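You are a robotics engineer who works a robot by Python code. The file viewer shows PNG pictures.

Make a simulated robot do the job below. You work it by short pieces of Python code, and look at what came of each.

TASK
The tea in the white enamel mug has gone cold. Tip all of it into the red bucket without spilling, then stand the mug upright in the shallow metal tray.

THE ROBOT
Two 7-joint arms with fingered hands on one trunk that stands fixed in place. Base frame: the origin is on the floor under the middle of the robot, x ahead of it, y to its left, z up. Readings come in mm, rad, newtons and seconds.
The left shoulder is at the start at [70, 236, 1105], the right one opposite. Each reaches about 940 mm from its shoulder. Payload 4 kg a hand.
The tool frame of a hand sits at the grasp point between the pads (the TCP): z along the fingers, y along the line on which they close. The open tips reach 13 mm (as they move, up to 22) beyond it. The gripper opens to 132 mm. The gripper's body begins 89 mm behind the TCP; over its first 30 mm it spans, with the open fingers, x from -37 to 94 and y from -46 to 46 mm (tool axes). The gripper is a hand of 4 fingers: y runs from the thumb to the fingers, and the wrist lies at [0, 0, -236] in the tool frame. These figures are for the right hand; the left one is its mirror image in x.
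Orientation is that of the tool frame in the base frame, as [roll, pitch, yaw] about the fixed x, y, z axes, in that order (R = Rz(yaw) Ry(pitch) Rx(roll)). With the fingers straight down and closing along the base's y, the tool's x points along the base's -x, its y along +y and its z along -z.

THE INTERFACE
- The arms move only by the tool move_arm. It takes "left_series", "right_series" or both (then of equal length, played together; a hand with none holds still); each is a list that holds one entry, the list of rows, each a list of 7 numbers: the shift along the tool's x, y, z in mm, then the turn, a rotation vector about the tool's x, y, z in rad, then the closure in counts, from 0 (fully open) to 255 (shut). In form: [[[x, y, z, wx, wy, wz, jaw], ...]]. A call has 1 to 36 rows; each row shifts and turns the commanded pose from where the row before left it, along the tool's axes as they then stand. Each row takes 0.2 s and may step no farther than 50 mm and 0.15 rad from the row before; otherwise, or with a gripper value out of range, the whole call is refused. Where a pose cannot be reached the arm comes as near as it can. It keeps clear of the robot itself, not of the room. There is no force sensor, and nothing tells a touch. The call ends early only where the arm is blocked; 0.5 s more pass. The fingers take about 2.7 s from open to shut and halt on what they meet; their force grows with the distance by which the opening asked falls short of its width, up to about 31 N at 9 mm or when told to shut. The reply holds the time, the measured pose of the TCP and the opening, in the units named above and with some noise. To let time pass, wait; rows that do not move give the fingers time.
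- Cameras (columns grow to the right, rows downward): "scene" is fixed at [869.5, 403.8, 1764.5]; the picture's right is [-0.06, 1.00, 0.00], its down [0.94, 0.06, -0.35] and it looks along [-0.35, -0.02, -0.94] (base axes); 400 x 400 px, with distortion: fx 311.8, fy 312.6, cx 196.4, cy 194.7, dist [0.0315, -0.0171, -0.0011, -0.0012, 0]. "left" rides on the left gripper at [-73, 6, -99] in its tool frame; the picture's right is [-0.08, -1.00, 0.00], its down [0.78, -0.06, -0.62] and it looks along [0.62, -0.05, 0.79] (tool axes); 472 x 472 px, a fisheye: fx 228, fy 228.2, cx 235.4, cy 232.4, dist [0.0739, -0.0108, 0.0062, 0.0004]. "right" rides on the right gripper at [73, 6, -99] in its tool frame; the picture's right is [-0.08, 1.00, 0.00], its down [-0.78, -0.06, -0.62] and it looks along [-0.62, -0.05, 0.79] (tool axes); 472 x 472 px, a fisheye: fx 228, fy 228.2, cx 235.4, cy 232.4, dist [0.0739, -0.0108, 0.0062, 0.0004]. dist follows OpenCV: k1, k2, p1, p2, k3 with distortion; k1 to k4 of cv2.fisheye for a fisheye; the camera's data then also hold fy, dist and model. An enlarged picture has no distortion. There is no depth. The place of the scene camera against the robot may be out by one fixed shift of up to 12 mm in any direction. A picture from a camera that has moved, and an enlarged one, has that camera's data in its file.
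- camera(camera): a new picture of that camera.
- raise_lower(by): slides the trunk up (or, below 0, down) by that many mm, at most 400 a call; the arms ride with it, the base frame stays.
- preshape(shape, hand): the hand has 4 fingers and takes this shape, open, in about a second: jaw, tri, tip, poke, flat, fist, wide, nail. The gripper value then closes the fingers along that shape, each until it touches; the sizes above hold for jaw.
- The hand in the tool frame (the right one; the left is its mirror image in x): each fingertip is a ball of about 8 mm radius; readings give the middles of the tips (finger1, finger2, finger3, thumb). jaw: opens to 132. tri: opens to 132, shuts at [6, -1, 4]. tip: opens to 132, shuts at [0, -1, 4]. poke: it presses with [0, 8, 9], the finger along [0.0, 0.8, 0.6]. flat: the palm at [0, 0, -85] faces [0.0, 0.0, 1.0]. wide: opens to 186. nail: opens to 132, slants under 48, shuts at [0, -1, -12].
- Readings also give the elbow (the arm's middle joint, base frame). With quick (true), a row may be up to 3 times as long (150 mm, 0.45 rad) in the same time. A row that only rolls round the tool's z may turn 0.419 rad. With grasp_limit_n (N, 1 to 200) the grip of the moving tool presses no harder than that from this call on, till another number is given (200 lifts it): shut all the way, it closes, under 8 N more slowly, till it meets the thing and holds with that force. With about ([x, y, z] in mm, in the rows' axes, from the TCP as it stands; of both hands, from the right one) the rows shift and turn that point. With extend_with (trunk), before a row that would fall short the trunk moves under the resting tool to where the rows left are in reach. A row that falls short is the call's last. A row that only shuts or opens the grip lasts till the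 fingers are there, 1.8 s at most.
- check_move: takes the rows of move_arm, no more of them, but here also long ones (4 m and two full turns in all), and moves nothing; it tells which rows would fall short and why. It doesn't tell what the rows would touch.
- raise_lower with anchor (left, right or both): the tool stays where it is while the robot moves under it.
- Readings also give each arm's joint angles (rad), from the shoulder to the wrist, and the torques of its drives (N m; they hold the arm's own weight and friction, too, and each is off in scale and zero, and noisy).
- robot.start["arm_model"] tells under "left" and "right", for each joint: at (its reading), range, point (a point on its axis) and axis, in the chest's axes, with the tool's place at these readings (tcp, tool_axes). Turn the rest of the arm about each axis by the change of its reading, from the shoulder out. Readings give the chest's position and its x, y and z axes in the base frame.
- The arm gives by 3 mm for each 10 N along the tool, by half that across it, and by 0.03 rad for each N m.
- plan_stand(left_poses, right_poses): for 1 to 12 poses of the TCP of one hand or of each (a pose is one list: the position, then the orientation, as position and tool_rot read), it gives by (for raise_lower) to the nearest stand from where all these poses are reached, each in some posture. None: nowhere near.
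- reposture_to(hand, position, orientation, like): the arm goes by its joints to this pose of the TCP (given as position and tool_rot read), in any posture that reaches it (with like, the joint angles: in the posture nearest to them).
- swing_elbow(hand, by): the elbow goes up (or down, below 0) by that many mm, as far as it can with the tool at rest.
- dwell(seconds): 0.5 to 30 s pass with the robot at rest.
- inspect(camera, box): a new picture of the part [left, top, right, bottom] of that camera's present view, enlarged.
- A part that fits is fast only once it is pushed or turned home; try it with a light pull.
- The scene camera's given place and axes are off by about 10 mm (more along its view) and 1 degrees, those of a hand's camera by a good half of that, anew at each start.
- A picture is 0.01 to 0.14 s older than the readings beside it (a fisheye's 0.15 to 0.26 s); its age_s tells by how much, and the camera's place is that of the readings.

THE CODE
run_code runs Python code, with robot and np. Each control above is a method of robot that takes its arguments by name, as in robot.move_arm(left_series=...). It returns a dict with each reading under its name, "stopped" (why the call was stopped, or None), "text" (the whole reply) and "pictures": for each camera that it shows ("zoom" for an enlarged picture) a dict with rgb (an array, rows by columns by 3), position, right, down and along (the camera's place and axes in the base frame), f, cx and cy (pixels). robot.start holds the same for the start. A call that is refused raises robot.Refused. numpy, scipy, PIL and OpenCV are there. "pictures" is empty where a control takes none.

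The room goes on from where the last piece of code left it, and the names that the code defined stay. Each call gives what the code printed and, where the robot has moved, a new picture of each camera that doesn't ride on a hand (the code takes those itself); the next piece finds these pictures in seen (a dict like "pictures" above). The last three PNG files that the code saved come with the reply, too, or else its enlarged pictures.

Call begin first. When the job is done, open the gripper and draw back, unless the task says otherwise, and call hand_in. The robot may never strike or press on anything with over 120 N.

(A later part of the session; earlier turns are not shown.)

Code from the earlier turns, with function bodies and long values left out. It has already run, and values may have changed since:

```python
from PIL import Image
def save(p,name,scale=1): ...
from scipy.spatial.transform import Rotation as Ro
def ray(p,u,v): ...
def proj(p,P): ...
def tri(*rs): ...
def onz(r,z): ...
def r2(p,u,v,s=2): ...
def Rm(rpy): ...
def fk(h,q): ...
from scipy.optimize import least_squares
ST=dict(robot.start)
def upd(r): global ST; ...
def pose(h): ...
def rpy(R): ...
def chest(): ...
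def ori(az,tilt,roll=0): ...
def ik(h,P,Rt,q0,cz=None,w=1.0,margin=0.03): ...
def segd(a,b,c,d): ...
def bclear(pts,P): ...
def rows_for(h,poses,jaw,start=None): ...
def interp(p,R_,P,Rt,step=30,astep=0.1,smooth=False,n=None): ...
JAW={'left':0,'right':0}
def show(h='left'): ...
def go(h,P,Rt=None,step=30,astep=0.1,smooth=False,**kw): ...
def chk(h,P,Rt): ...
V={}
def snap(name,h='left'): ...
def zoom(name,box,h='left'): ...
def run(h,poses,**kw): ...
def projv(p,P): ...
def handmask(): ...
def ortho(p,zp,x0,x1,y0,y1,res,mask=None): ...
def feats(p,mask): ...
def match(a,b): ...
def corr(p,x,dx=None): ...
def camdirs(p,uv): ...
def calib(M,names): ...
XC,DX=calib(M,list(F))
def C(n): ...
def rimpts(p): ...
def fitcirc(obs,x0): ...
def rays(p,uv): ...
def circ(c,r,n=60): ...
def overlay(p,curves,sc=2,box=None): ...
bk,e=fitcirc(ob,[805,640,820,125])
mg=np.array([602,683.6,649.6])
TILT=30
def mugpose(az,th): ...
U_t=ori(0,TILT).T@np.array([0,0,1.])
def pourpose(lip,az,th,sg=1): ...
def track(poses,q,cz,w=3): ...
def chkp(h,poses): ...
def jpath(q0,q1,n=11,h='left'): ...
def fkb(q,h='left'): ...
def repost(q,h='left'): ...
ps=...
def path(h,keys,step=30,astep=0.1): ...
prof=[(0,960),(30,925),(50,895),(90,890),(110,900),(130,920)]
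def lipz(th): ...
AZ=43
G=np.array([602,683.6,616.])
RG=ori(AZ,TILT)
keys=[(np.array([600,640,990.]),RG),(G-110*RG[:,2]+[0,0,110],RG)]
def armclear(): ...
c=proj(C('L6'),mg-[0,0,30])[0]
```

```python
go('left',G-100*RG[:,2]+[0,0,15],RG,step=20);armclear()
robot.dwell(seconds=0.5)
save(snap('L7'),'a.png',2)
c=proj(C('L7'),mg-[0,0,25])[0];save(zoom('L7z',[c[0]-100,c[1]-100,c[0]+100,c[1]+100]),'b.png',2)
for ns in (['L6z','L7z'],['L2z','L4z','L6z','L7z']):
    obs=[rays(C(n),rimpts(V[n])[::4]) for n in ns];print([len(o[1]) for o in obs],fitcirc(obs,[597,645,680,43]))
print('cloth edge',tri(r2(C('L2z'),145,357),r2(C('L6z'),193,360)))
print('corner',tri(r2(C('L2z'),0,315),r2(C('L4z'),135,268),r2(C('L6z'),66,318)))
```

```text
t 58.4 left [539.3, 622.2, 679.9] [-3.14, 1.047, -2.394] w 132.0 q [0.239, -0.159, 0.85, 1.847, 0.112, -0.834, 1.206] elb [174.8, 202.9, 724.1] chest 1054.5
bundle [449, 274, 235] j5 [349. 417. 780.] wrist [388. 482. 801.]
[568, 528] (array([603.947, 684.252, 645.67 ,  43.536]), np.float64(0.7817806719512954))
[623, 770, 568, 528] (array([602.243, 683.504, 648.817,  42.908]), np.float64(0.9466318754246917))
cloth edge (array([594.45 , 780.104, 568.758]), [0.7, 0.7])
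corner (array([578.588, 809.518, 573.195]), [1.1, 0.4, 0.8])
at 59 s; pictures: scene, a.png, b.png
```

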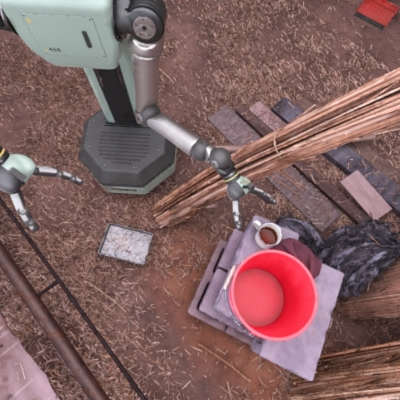

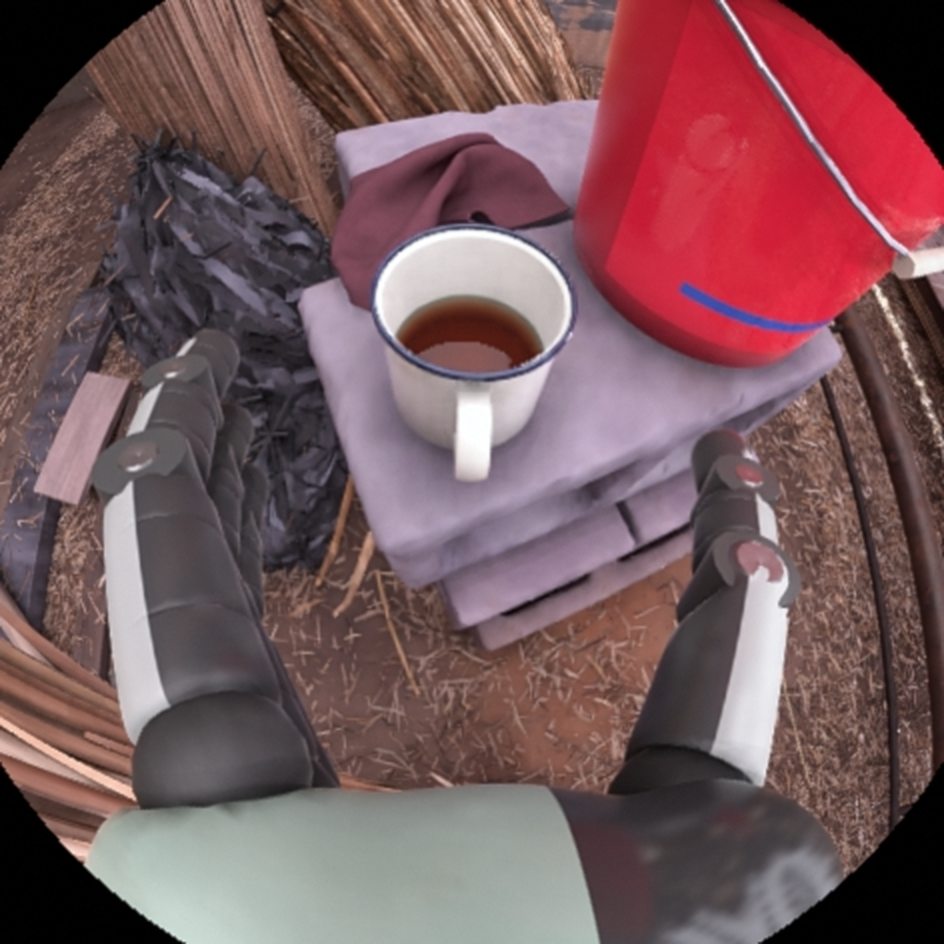

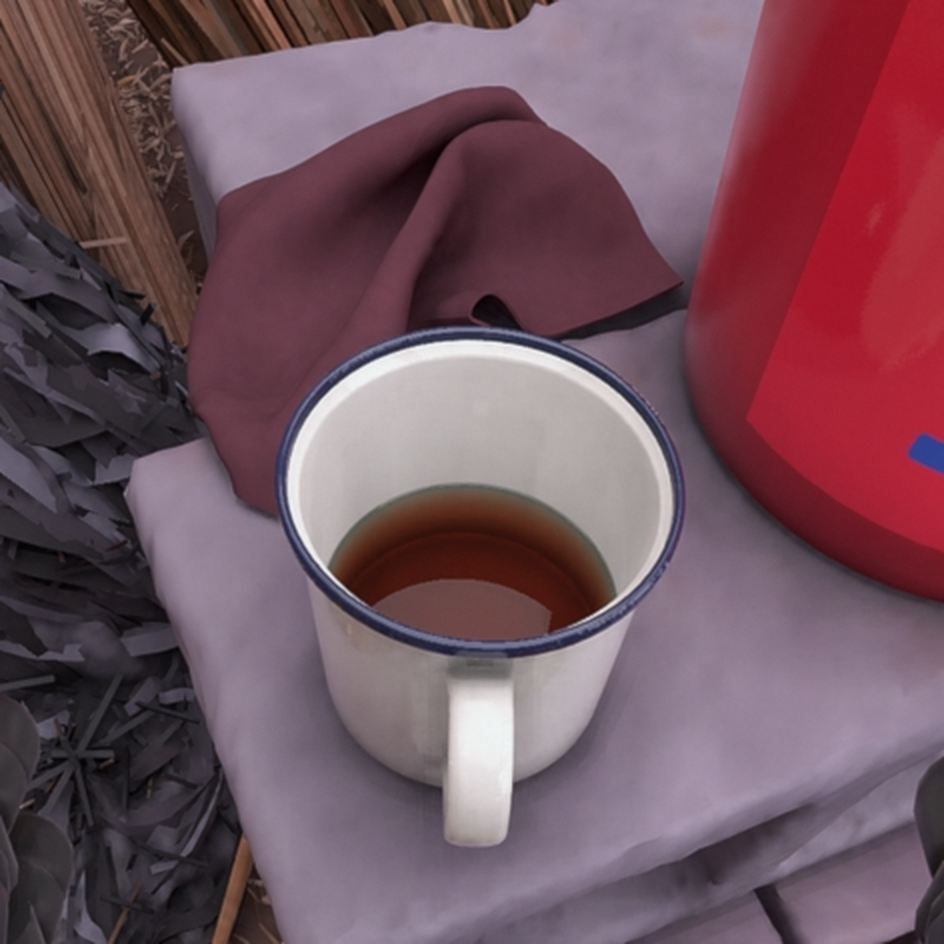

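```python
def grip(h,j,n=1,**kw):
    JAW[h]=j
    r=upd(robot.move_arm(**{h+'_series':[[[0,0,0,0,0,0,j]]*n]},**kw));print(j,ST[h+'_width'],ST[h+'_fingertips']);return r
grip('left',50);grip('left',98);robot.dwell(seconds=0.5);save(snap('L8'),'a.png',2);grip('left',20)
```

```text
50 104.5 [[-23.1, 60.4, 4.5], [-0.3, 60.9, 5.1], [23.3, 60.3, 5.2], [0.5, -62.5, 4.6]]
98 80.0 [[-22.8, 47.6, 6.2], [-0.5, 47.7, 6.4], [23.5, 47.9, 6.6], [-0.3, -50.7, 3.9]]
20 123.0 [[-22.8, 68.5, 5.5], [-0.1, 68.7, 6.2], [23.2, 68.7, 6.2], [0.9, -71.0, 4.1]]
at 65 s; pictures: scene, a.png
```

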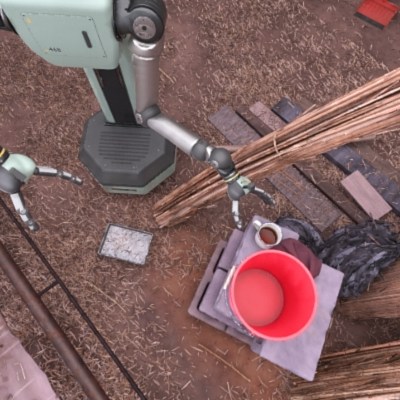

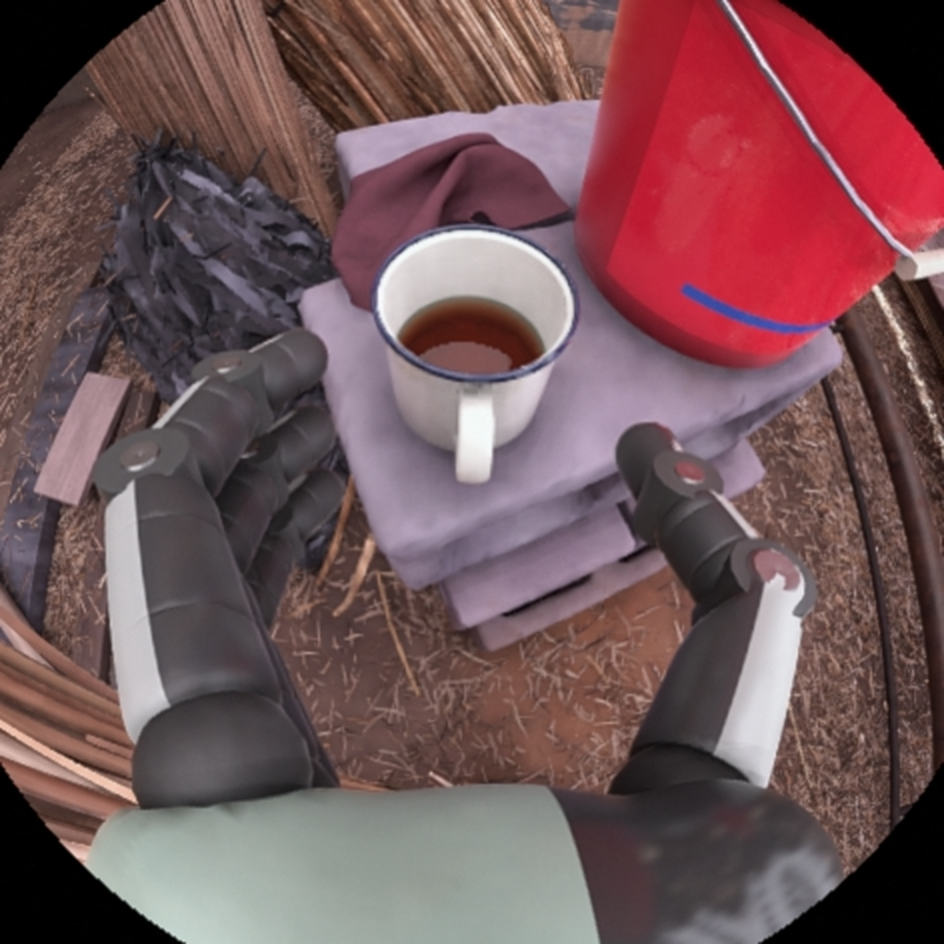

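```python
ax=np.array([np.cos(np.radians(AZ)),np.sin(np.radians(AZ)),0])
G=np.array([602.5,683.7,614.5])-2*ax+1.2*RG[:,1]
go('left',G-50*RG[:,2],RG,step=12)
go('left',G,RG,step=8);armclear()
robot.dwell(seconds=0.5)
save(snap('L9'),'a.png',2)
c=proj(V['R1'],G)[0];p=zoom('Rz',[c[0]-50,c[1]-50,c[0]+50,c[1]+50],'right');Image.fromarray(p['rgb'][::-1,::-1]).resize((944,944),Image.LANCZOS).save('b.png')
save(zoom('Sz',[225,190,305,270],'scene'),'c.png',2)
```

```text
t 66.3 left [568.6, 652.6, 638.2] [3.14, 1.049, -2.393] w 123.3 q [0.3, -0.077, 0.888, 1.616, 0.061, -0.709, 1.237] elb [193.5, 234.3, 728.7] chest 1054.5
t 68.1 left [599.2, 683.1, 615.4] [-3.128, 1.04, -2.382] w 123.3 q [0.38, 0.021, 0.902, 1.391, 0.047, -0.618, 1.246] elb [217.2, 266.5, 739.2] chest 1054.5
bundle [397, 227, 224] j5 [403. 481. 733.] wrist [449. 544. 738.]
at 69 s; pictures: scene, a.png, b.png, c.png
```

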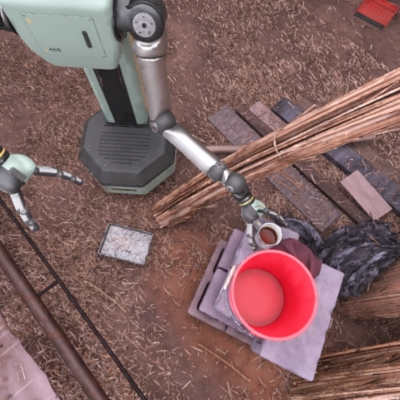

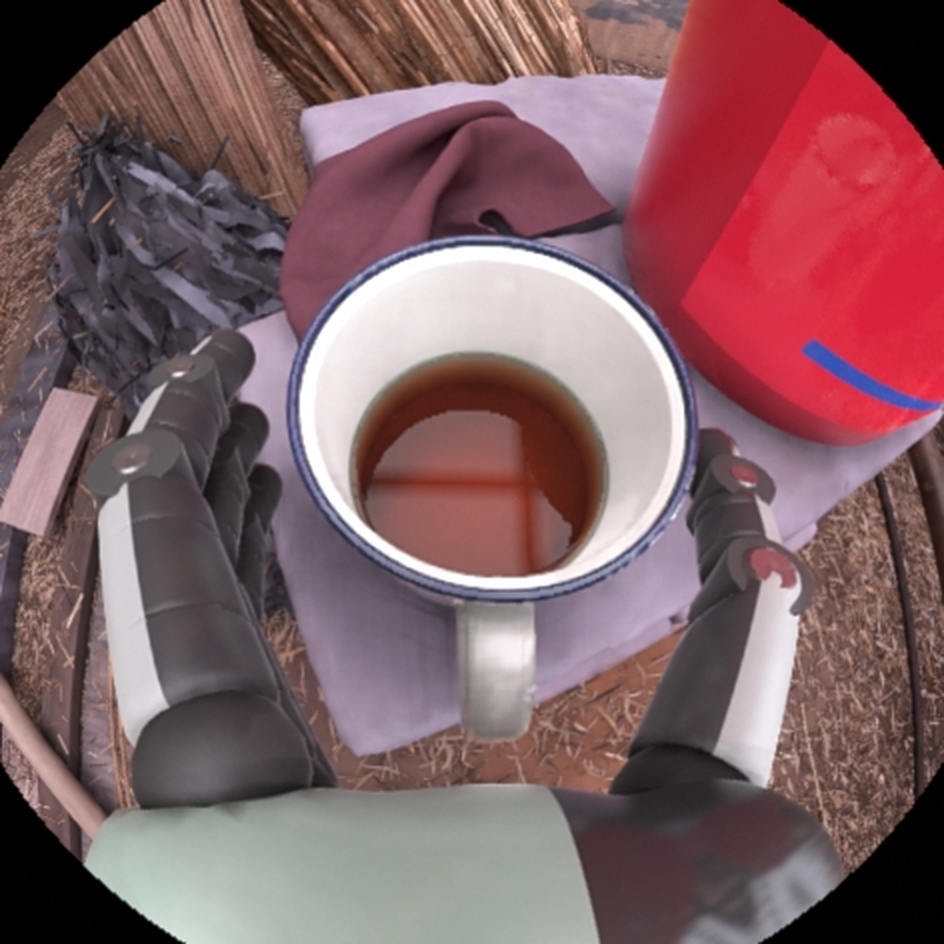

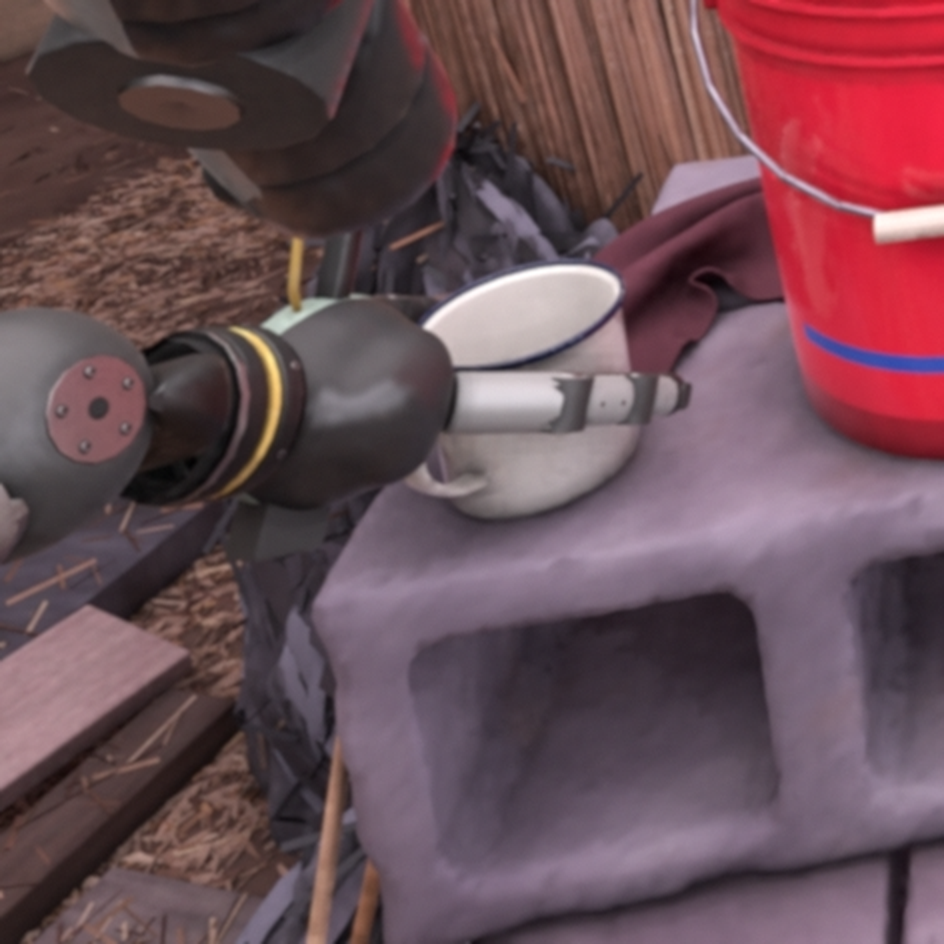

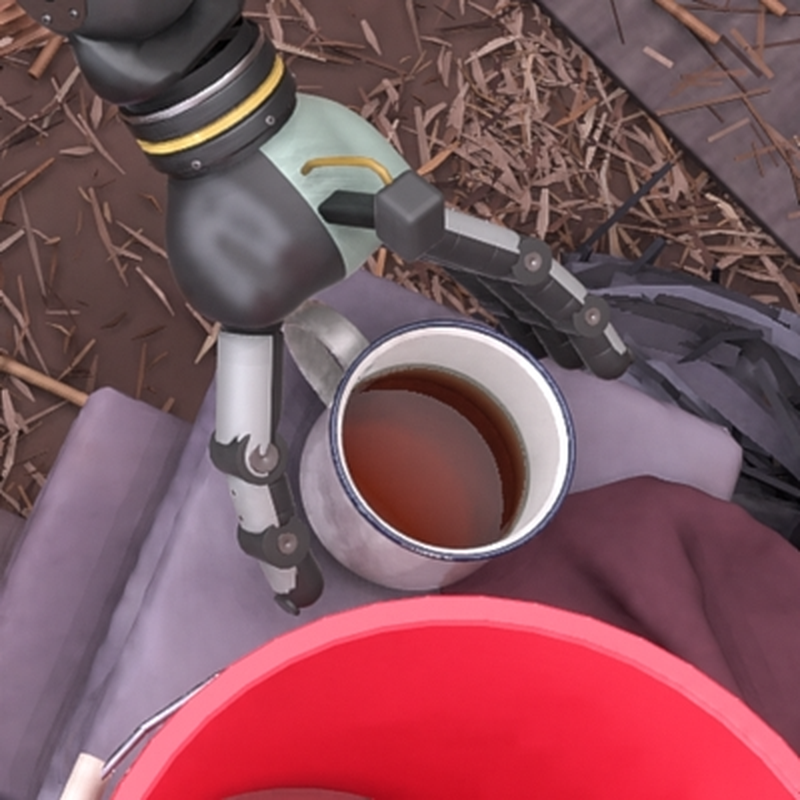

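```python
def mug_in_tool(name):
    p=C(name);t,Rt=p['tool']
    im=p['rgb'].astype(int);m=(im[...,2]-im[...,0]>14)&(im[...,2]-im[...,1]>18)&(im[...,0]<110)
    v,u=np.nonzero(m);uv=np.stack([u,v],1);d=np.hypot((u-247)/100,(v-209)/90);uv=uv[(d>0.8)&(d<1.2)]
    o,d=rays(p,uv);o=Rt.T@(o-t);d=d@Rt
    W=ori(0,TILT);o=W@o;d=d@W.T
    def f(x):
        n=np.array([x[3],x[4],1]);n/=np.linalg.norm(n);P=o+d*(((x[:3]-o)@n)/(d@n))[:,None]
        return np.r_[np.linalg.norm(P-x[:3],axis=1)-43.0,x[3:]*20]
    r=least_squares(f,[0,0,34,0,0],loss='soft_l1',f_scale=0.7)
    print(name,'rim centre (ahead,left,up)',r.x[:3],'lean deg',np.degrees(r.x[3:]),len(uv),np.median(abs(r.fun)));return r.x
mug_in_tool('L9')
t,Rt=pose('left');print(ST['left_fingertips'],ST['left_joint torques'])
overlay(C('L9'),[[t+Rt@np.array(f)] for f in ST['left_fingertips']]+[circ([602.5,683.7,648.5],43)]).save('a.png')
```

```text
L9 rim centre (ahead,left,up) [ 3.275  0.054 31.003] lean deg [-0.783  0.562] 1728 0.5595726496840996
[[-22.8, 68.5, 5.5], [-0.1, 68.7, 6.2], [23.2, 68.7, 6.2], [0.9, -71.0, 4.1]] [11.46, 6.42, -2.17, 9.36, -0.54, 0.76, -0.18]
at 69 s; pictures: a.png
```

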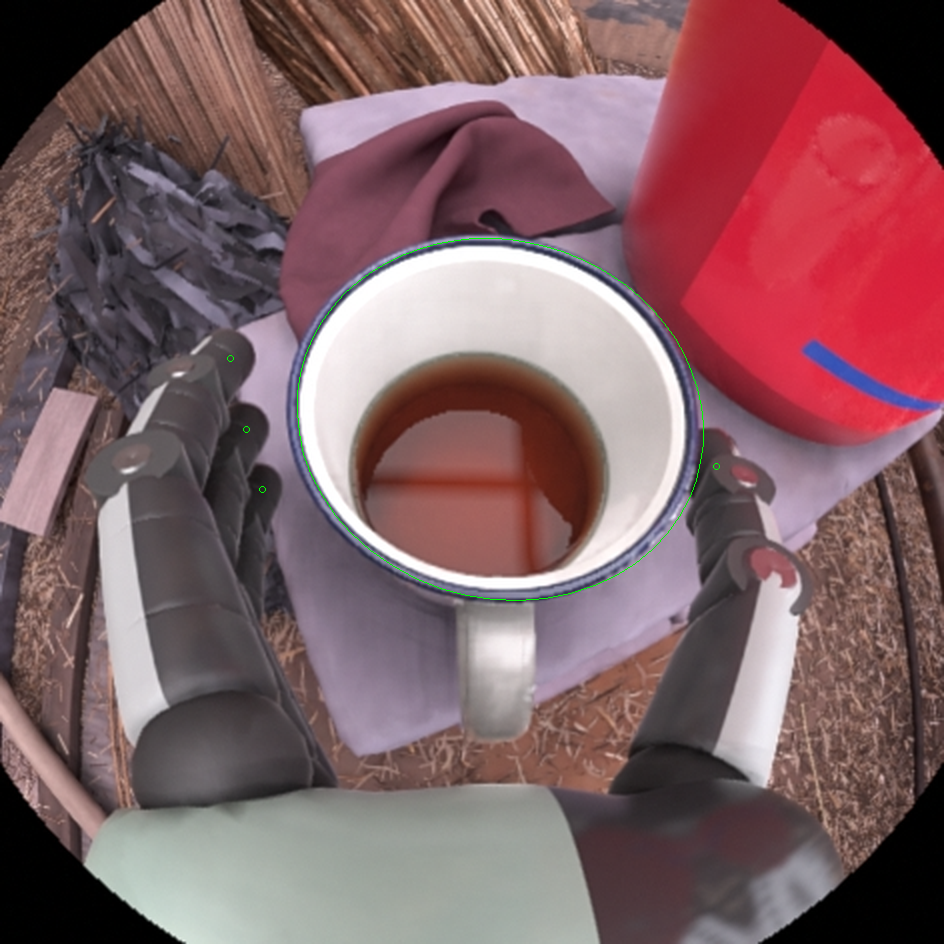

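```python
go('left',pose('left')[0]+1.5*ax+1.0*RG[:,1],RG)
grip('left',70)
upd(robot.move_arm(left_series=[[[0,0,0,0,0,0,j] for j in (76,82,88,92,96,100,104,108,112)]]));print(ST['left_width'],ST['left_fingertips'])
grip('left',255,3);show()
robot.dwell(seconds=0.5)
save(snap('L10'),'a.png',2);mug_in_tool('L10');print(ST['left_fingertips'],ST['left_width'])
```

```text
t 69.1 left [600.4, 685.7, 616.7] [3.138, 1.044, -2.394] w 123.3 q [0.38, 0.024, 0.897, 1.388, 0.051, -0.611, 1.243] elb [218.7, 270.5, 740.4] chest 1054.5
70 90.5 [[-23.6, 54.8, 4.8], [0.2, 54.7, 4.6], [22.8, 55.0, 5.0], [0.1, -57.4, 4.1]]
74.6 [[-23.2, 44.5, 6.2], [-0.2, 47.5, 4.7], [23.1, 46.0, 5.1], [0.3, -46.6, 4.2]]
255 71.8 [[-23.2, 43.0, 5.6], [0.3, 44.8, 5.3], [23.1, 46.0, 5.1], [-0.2, -44.9, 2.6]]
t 74.4 left [599.4, 684.6, 615.4] [3.136, 1.045, -2.399] w 71.8 q [0.38, 0.026, 0.899, 1.384, 0.051, -0.611, 1.241] elb [218.7, 270.5, 740.4] chest 1054.5
L10 rim centre (ahead,left,up) [ 1.712  1.732 31.875] lean deg [-0.148  0.844] 1944 0.641782595454444
[[-23.2, 43.0, 5.6], [0.3, 44.8, 5.3], [23.1, 46.0, 5.1], [-0.2, -44.9, 2.6]] 71.8
at 75 s; pictures: scene, a.png
```

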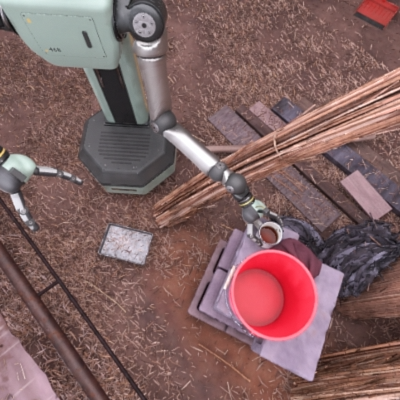

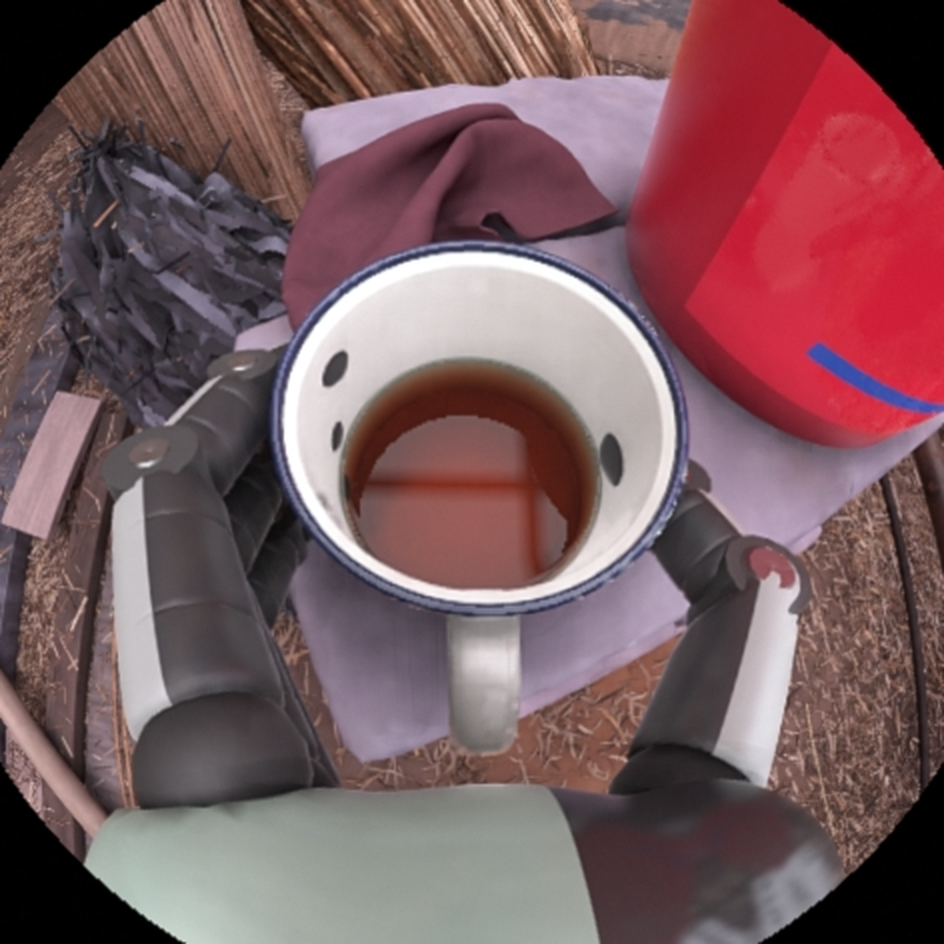

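```python
grip('left',255,3,grasp_limit_n=18);robot.dwell(seconds=0.5)
save(snap('L11'),'a.png',2);mug_in_tool('L11');show();ZG=pose('left')[0][2];tq0=ST['left_joint torques']
go('left',pose('left')[0]+[0,0,25],RG,step=6,smooth=True)
robot.dwell(seconds=1)
save(snap('L12'),'b.png',2);mug_in_tool('L12');print(ST['left_fingertips'],ST['left_width'],tq0,ST['left_joint torques'])
```

```text
255 72.7 [[-23.2, 43.0, 5.6], [0.3, 44.8, 5.3], [23.1, 46.0, 5.1], [-0.3, -46.7, 3.7]]
L11 rim centre (ahead,left,up) [ 1.814  1.348 31.774] lean deg [-0.18   1.017] 2009 0.6191620484428171
t 76.0 left [599.2, 684.9, 615.4] [3.136, 1.045, -2.399] w 72.7 q [0.38, 0.026, 0.899, 1.384, 0.051, -0.611, 1.243] elb [218.7, 270.5, 740.4] chest 1054.5
t 78.2 left [600.8, 685.9, 637.8] [3.137, 1.051, -2.39] w 72.7 q [0.377, 0.026, 0.866, 1.447, 0.084, -0.661, 1.248] elb [218.9, 270.0, 738.1] chest 1054.6
L12 rim centre (ahead,left,up) [-2.394  2.506 32.661] lean deg [-1.187  1.179] 1753 0.5803959466135566
[[-23.2, 43.0, 5.6], [0.3, 44.8, 5.3], [23.1, 46.0, 5.1], [0.3, -46.2, 3.0]] 72.7 [11.16, 6.9, -2.07, 9.31, -0.64, 0.87, -0.08] [12.88, 7.31, -2.41, 10.43, -0.71, 1.46, -0.15]
at 79 s; pictures: scene, a.png, b.png
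```

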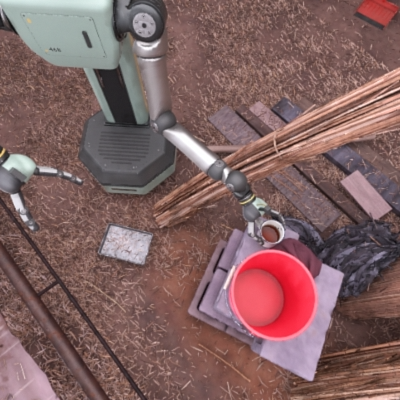

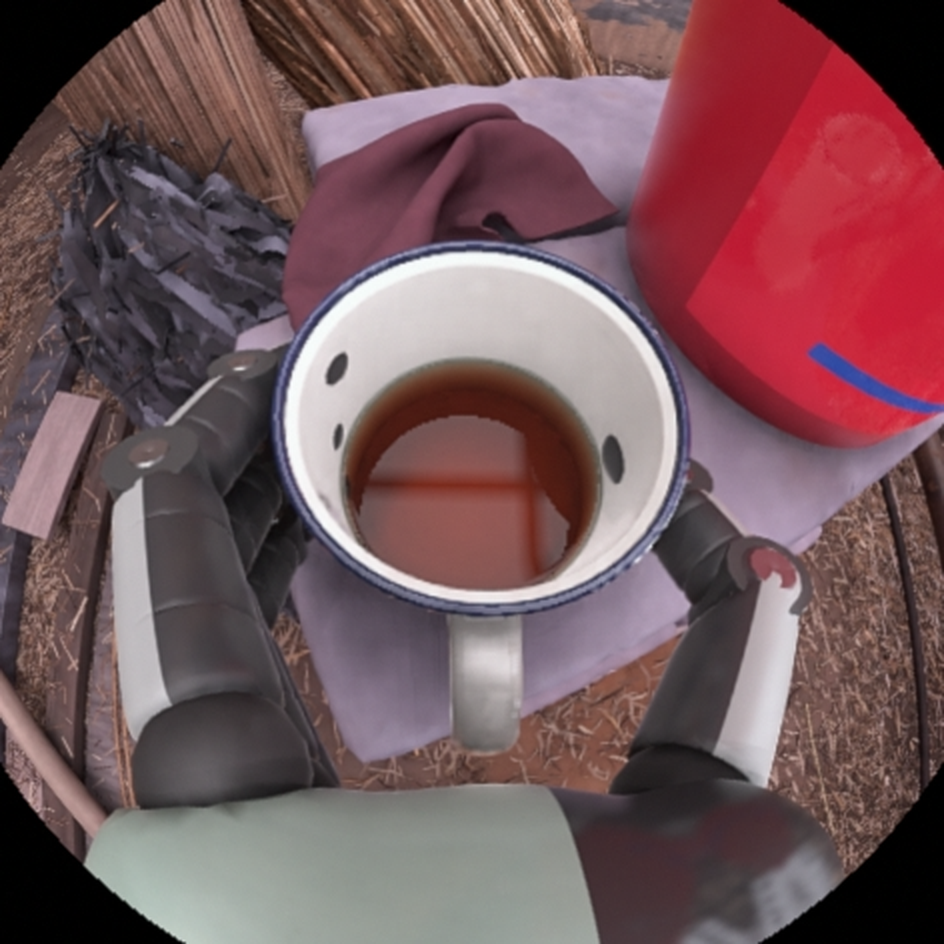

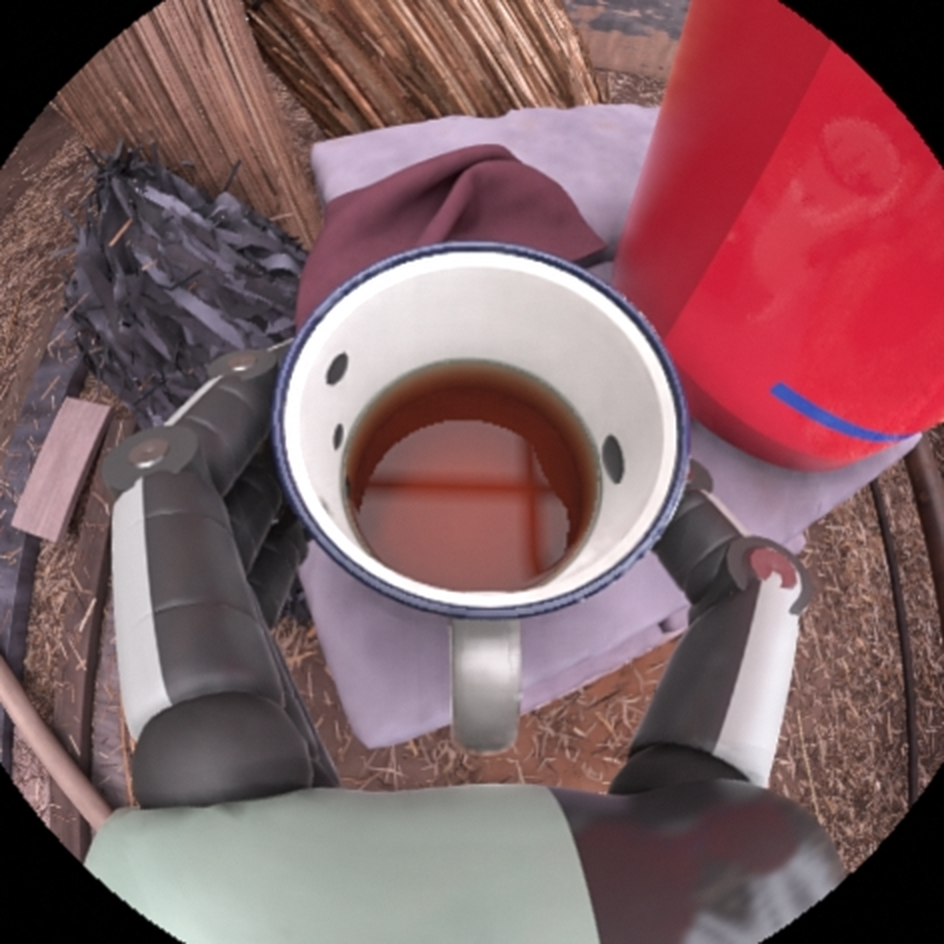

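```python
cs=[];ps_=[]
for n in ['L1','L2','L3','L4','L6','L7','L9','L10','L11','L12']:
    p=corr(V[n],XC);t,Rt=p['tool'];cs.append(Rt.T@np.stack([p['right'],p['down'],p['along']],1));ps_.append(Rt.T@(p['position']-t));print(n,ps_[-1])
CT=Ro.from_matrix(np.array(cs)).mean().as_matrix();PT=np.median(ps_,0)
def mug_in_tool(name):
    p=dict(V[name]);W=ori(0,TILT);p['position']=W@PT;p['right'],p['down'],p['along']=(W@CT).T
    im=p['rgb'].astype(int);m=(im[...,2]-im[...,0]>14)&(im[...,2]-im[...,1]>18)&(im[...,0]<110)
    v,u=np.nonzero(m);uv=np.stack([u,v],1);d=np.hypot((u-241)/101,(v-214)/91);uv=uv[(d>0.8)&(d<1.2)]
    o,d=rays(p,uv)
    def f(x):
        n=np.array([x[3],x[4],1]);n/=np.linalg.norm(n);P=o+d*(((x[:3]-o)@n)/(d@n))[:,None]
        return np.r_[np.linalg.norm(P-x[:3],axis=1)-43.0,x[3:]*20]
    r=least_squares(f,[0,0,34,0,0],loss='soft_l1',f_scale=0.7)
    print(name,'rim centre (ahead,left,up)',r.x[:3],'lean deg',np.degrees(r.x[3:]),len(uv),np.median(abs(r.fun)));return r.x
for n in ['L9','L10','L11','L12']: mug_in_tool(n)
go('left',(588,685,760),RG,step=14,smooth=True)
robot.dwell(seconds=0.5);snap('L13');mug_in_tool('L13');save(V['L13'],'a.png',2)
```

```text
L1 [-74.024   8.697 -97.474]
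L2 [-72.155   8.353 -97.503]
L3 [-72.151   8.639 -98.129]
L4 [-73.231   7.694 -96.522]
L6 [-72.417   6.613 -97.666]
L7 [-72.149   7.387 -97.741]
L9 [-72.323   8.823 -96.866]
L10 [-73.305   7.584 -96.117]
L11 [-73.185   7.51  -96.126]
L12 [ -72.31     8.404 -100.034]
L9 rim centre (ahead,left,up) [ 2.627 -0.805 31.277] lean deg [-0.693  0.575] 1728 0.5595051666080657
L10 rim centre (ahead,left,up) [ 0.101  2.202 31.775] lean deg [-0.186  0.753] 1944 0.6418005692873585
L11 rim centre (ahead,left,up) [ 0.253  1.878 31.765] lean deg [-0.206  0.931] 2009 0.6190958333790633
L12 rim centre (ahead,left,up) [-0.352  2.105 31.327] lean deg [-1.047  1.217] 1753 0.5804472020799523
t 82.3 left [586.9, 683.8, 762.0] [-3.141, 1.047, -2.387] w 72.7 q [0.424, 0.063, 0.791, 1.721, 0.218, -0.995, 1.164] elb [231.7, 279.7, 750.2] chest 1054.6
L13 rim centre (ahead,left,up) [-0.315  2.179 31.182] lean deg [-1.228  1.023] 1688 0.5836115539207114
at 83 s; pictures: scene, a.png
```

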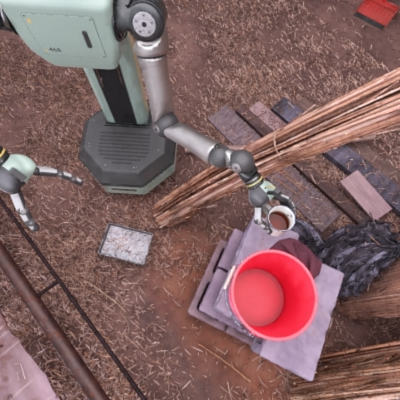

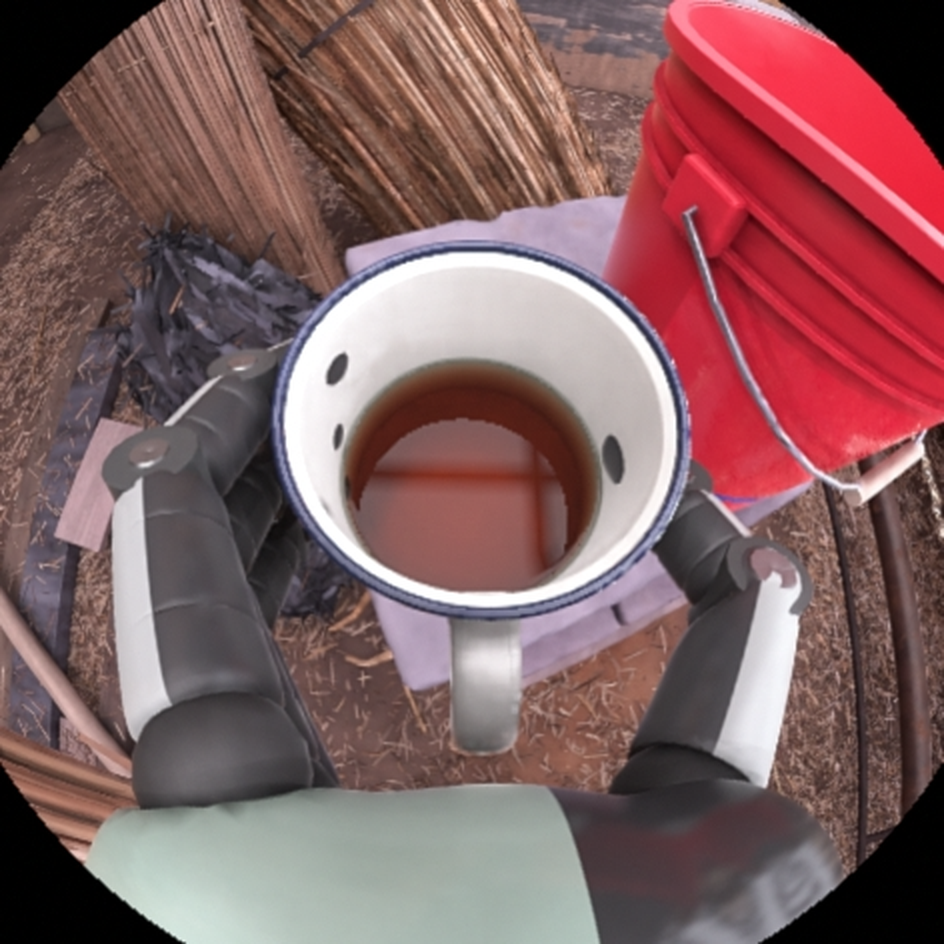

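```python
def pourpose(lip,az,th,sg=1):
    Rt=mugpose(az,sg*th);lt=31.5*U_t+np.array([0,-42.*sg,0])
    return np.array(lip)-Rt@lt,Rt
LIP=[800,655]
prof=[(0,960),(25,935),(45,900),(60,888),(90,888),(110,898),(130,918)]
go('left',(600,680,935),RG,step=16,smooth=True)
P,Rt=pourpose(LIP+[lipz(0)],30,0)
print(chkp('left',[pourpose(LIP+[lipz(t)],30,t) for t in (0,25,45,60,90,110,130,110,90,60,25,0)]))
go('left',P,Rt,step=15,smooth=True)
robot.dwell(seconds=0.8);snap('L14');mug_in_tool('L14')
overlay(C('L14'),[circ(bk[:3],bk[3])]).save('a.png')
def side(name='b.png',c3=(800,650,860),hw=65):
    c=proj(V['R1'],np.array(c3,float))[0];p=zoom('Rz',[c[0]-hw,c[1]-hw,c[0]+hw,c[1]+hw],'right');Image.fromarray(p['rgb'][::-1,::-1]).resize((800,800),Image.LANCZOS).save(name)
side()
save(zoom('Sz',[210,215,350,355],'scene'),'c.png',2)
```

```text
t 87.0 left [599.1, 680.8, 936.0] [-3.139, 1.047, -2.387] w 72.7 q [0.545, 0.419, 0.44, 1.796, 0.572, -1.403, 1.169] elb [256.2, 386.9, 802.1] chest 1054.5
every row is in reach
left fingertips at the last pose, as now bent (base frame): [[772.0, 735.0, 946.0], [760.0, 732.0, 926.0], [750.0, 727.0, 906.0], [804.0, 651.0, 927.0]]
t 92.3 left [779.0, 690.2, 928.4] [-3.141, 1.044, -2.616] w 72.6 q [1.011, 0.328, 0.541, 1.1, 0.23, -1.047, 1.1] elb [359.3, 362.2, 905.0] chest 1054.1
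L14 rim centre (ahead,left,up) [-0.142  2.087 31.021] lean deg [-1.358  1.041] 1715 0.44141925026217166
at 93 s; pictures: scene, a.png, b.png, c.png
```

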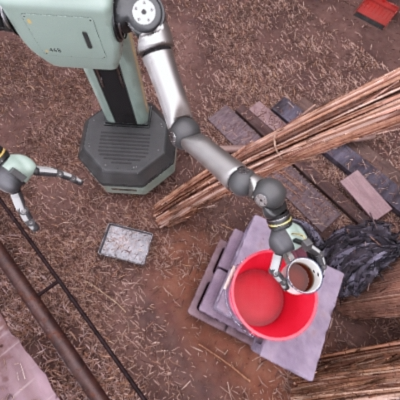

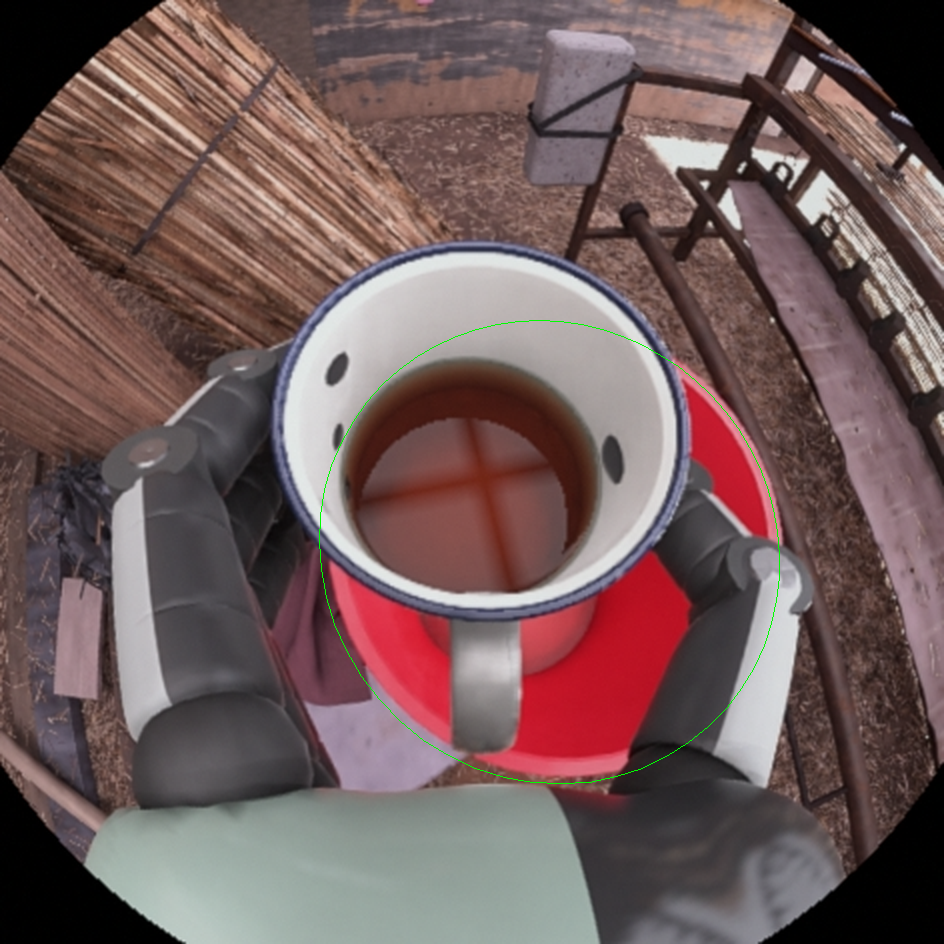

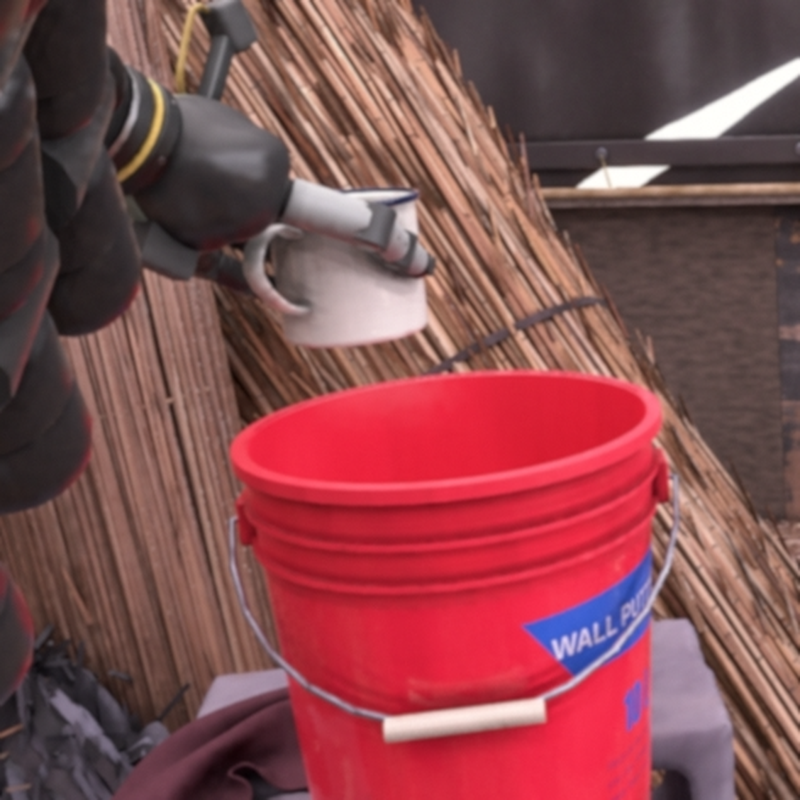

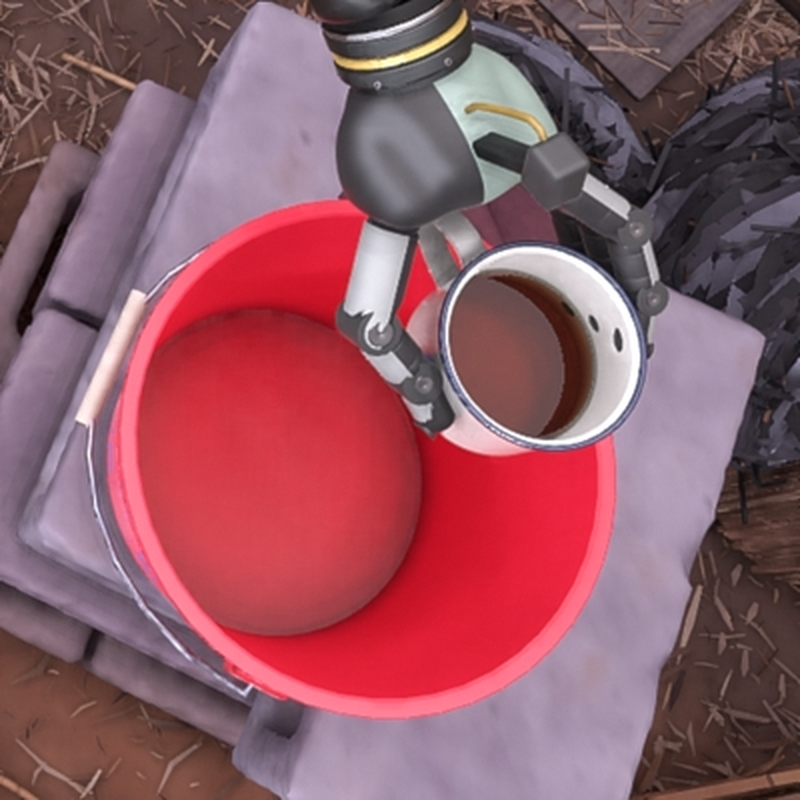

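```python
BETA=np.radians(20);W0=ori(0,TILT)
LT=W0.T@np.array([44*np.sin(BETA),2-44*np.cos(BETA),31.2])
LIP=[803,656]
def pp(th,dz=0):
    azn=np.interp(th,[0,45,130],[50,46,30]);n=np.array([np.cos(np.radians(azn)),np.sin(np.radians(azn)),0])
    Rt=Ro.from_rotvec(n*np.radians(th)).as_matrix()@ori(azn-20,TILT)
    return np.array(LIP+[lipz(th)+dz])-Rt@LT,Rt
prof=[(0,960),(25,930),(45,897),(60,885),(90,885),(110,895),(130,912)]
ths=(0,25,45,60,90,110,130)
print(chkp('left',[pp(t) for t in ths+ths[::-1]]))
def rimd(P): return np.hypot(np.hypot(P[0]-bk[0],P[1]-bk[1])-116,P[2]-833)
q=np.array(ST['left_joint angles'])
for t in ths:
    P,Rt=pp(t);q,e,pts=ik('left',P,Rt,q,w=3)
    print(t,P.round(),q,round(e,1),'rim dist: cam',rimd(P+Rt@[-82,6,-105]).round(),'body',min(rimd(P+Rt@[0,0,-k]) for k in range(90,240,10)).round(),'j5',rimd(pts[4]).round(),'thumb',rimd(P+Rt@[0,-75,-45]).round(),'f3',rimd(P+Rt@[23,70,-45]).round())
```

```text
every row is in reach
left fingertips at the last pose, as now bent (base frame): [[763.0, 728.0, 946.0], [752.0, 725.0, 926.0], [742.0, 719.0, 907.0], [796.0, 644.0, 927.0]]
0 [770. 683. 929.] [ 0.98   0.312  0.544  1.153  0.237 -1.066  1.097] 0.0 rim dist: cam 221.0 body 141.0 j5 249.0 thumb 129.0 f3 101.0
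25 [765. 690. 920.] [ 0.972  0.483  0.144  1.045  0.353 -1.148  1.019] 0.0 rim dist: cam 216.0 body 139.0 j5 242.0 thumb 98.0 f3 126.0
45 [765. 692. 905.] [ 1.015  0.569 -0.19   0.929  0.419 -1.173  0.954] 0.0 rim dist: cam 188.0 body 125.0 j5 222.0 thumb 70.0 f3 133.0
60 [770. 691. 906.] [ 1.074  0.605 -0.428  0.85   0.434 -1.181  0.884] 0.0 rim dist: cam 165.0 body 123.0 j5 212.0 thumb 61.0 f3 147.0
90 [783. 680. 927.] [ 1.199  0.624 -0.901  0.724  0.479 -1.178  0.71 ] 0.0 rim dist: cam 119.0 body 127.0 j5 198.0 thumb 60.0 f3 189.0
110 [794. 668. 945.] [ 1.256  0.627 -1.201  0.686  0.528 -1.161  0.579] 0.0 rim dist: cam 92.0 body 125.0 j5 189.0 thumb 68.0 f3 209.0
130 [804. 653. 964.] [ 1.299  0.642 -1.488  0.683  0.608 -1.128  0.426] 0.0 rim dist: cam 69.0 body 120.0 j5 179.0 thumb 85.0 f3 203.0
at 93 s; pictures: scene
```

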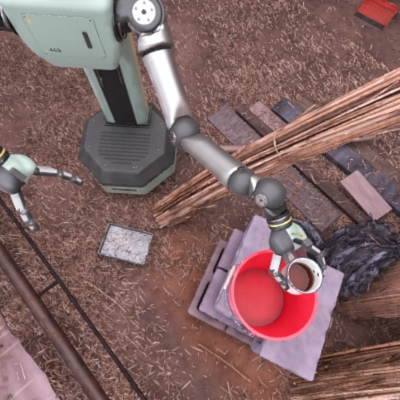

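```python
go('left',*pp(0),step=5)
def tip(a,b,step):
    n=int(np.ceil(abs(b-a)/step));return run('left',[pp(t) for t in np.linspace(a,b,n+1)[1:]])
tip(0,40,2)
robot.dwell(seconds=0.5)
def look(name):
    save(snap(name),'a.png',2);mug_in_tool(name);side();save(zoom('Sz',[210,215,350,355],'scene'),'c.png',2)
look('L15')
```

```text
t 94.0 left [771.1, 683.4, 928.7] [3.135, 1.054, -2.624] w 72.6 q [0.965, 0.316, 0.536, 1.175, 0.218, -1.073, 1.124] elb [355.9, 359.1, 891.2] chest 1053.7
t 99.2 left [764.8, 689.9, 909.2] [2.339, 0.586, 2.986] w 72.6 q [0.995, 0.56, -0.108, 0.986, 0.394, -1.196, 0.983] elb [334.5, 418.1, 920.2] chest 1053.7
L15 rim centre (ahead,left,up) [-0.705  1.46  30.377] lean deg [-2.707  0.083] 1402 0.48263920591464426
at 100 s; pictures: scene, a.png, b.png, c.png
```

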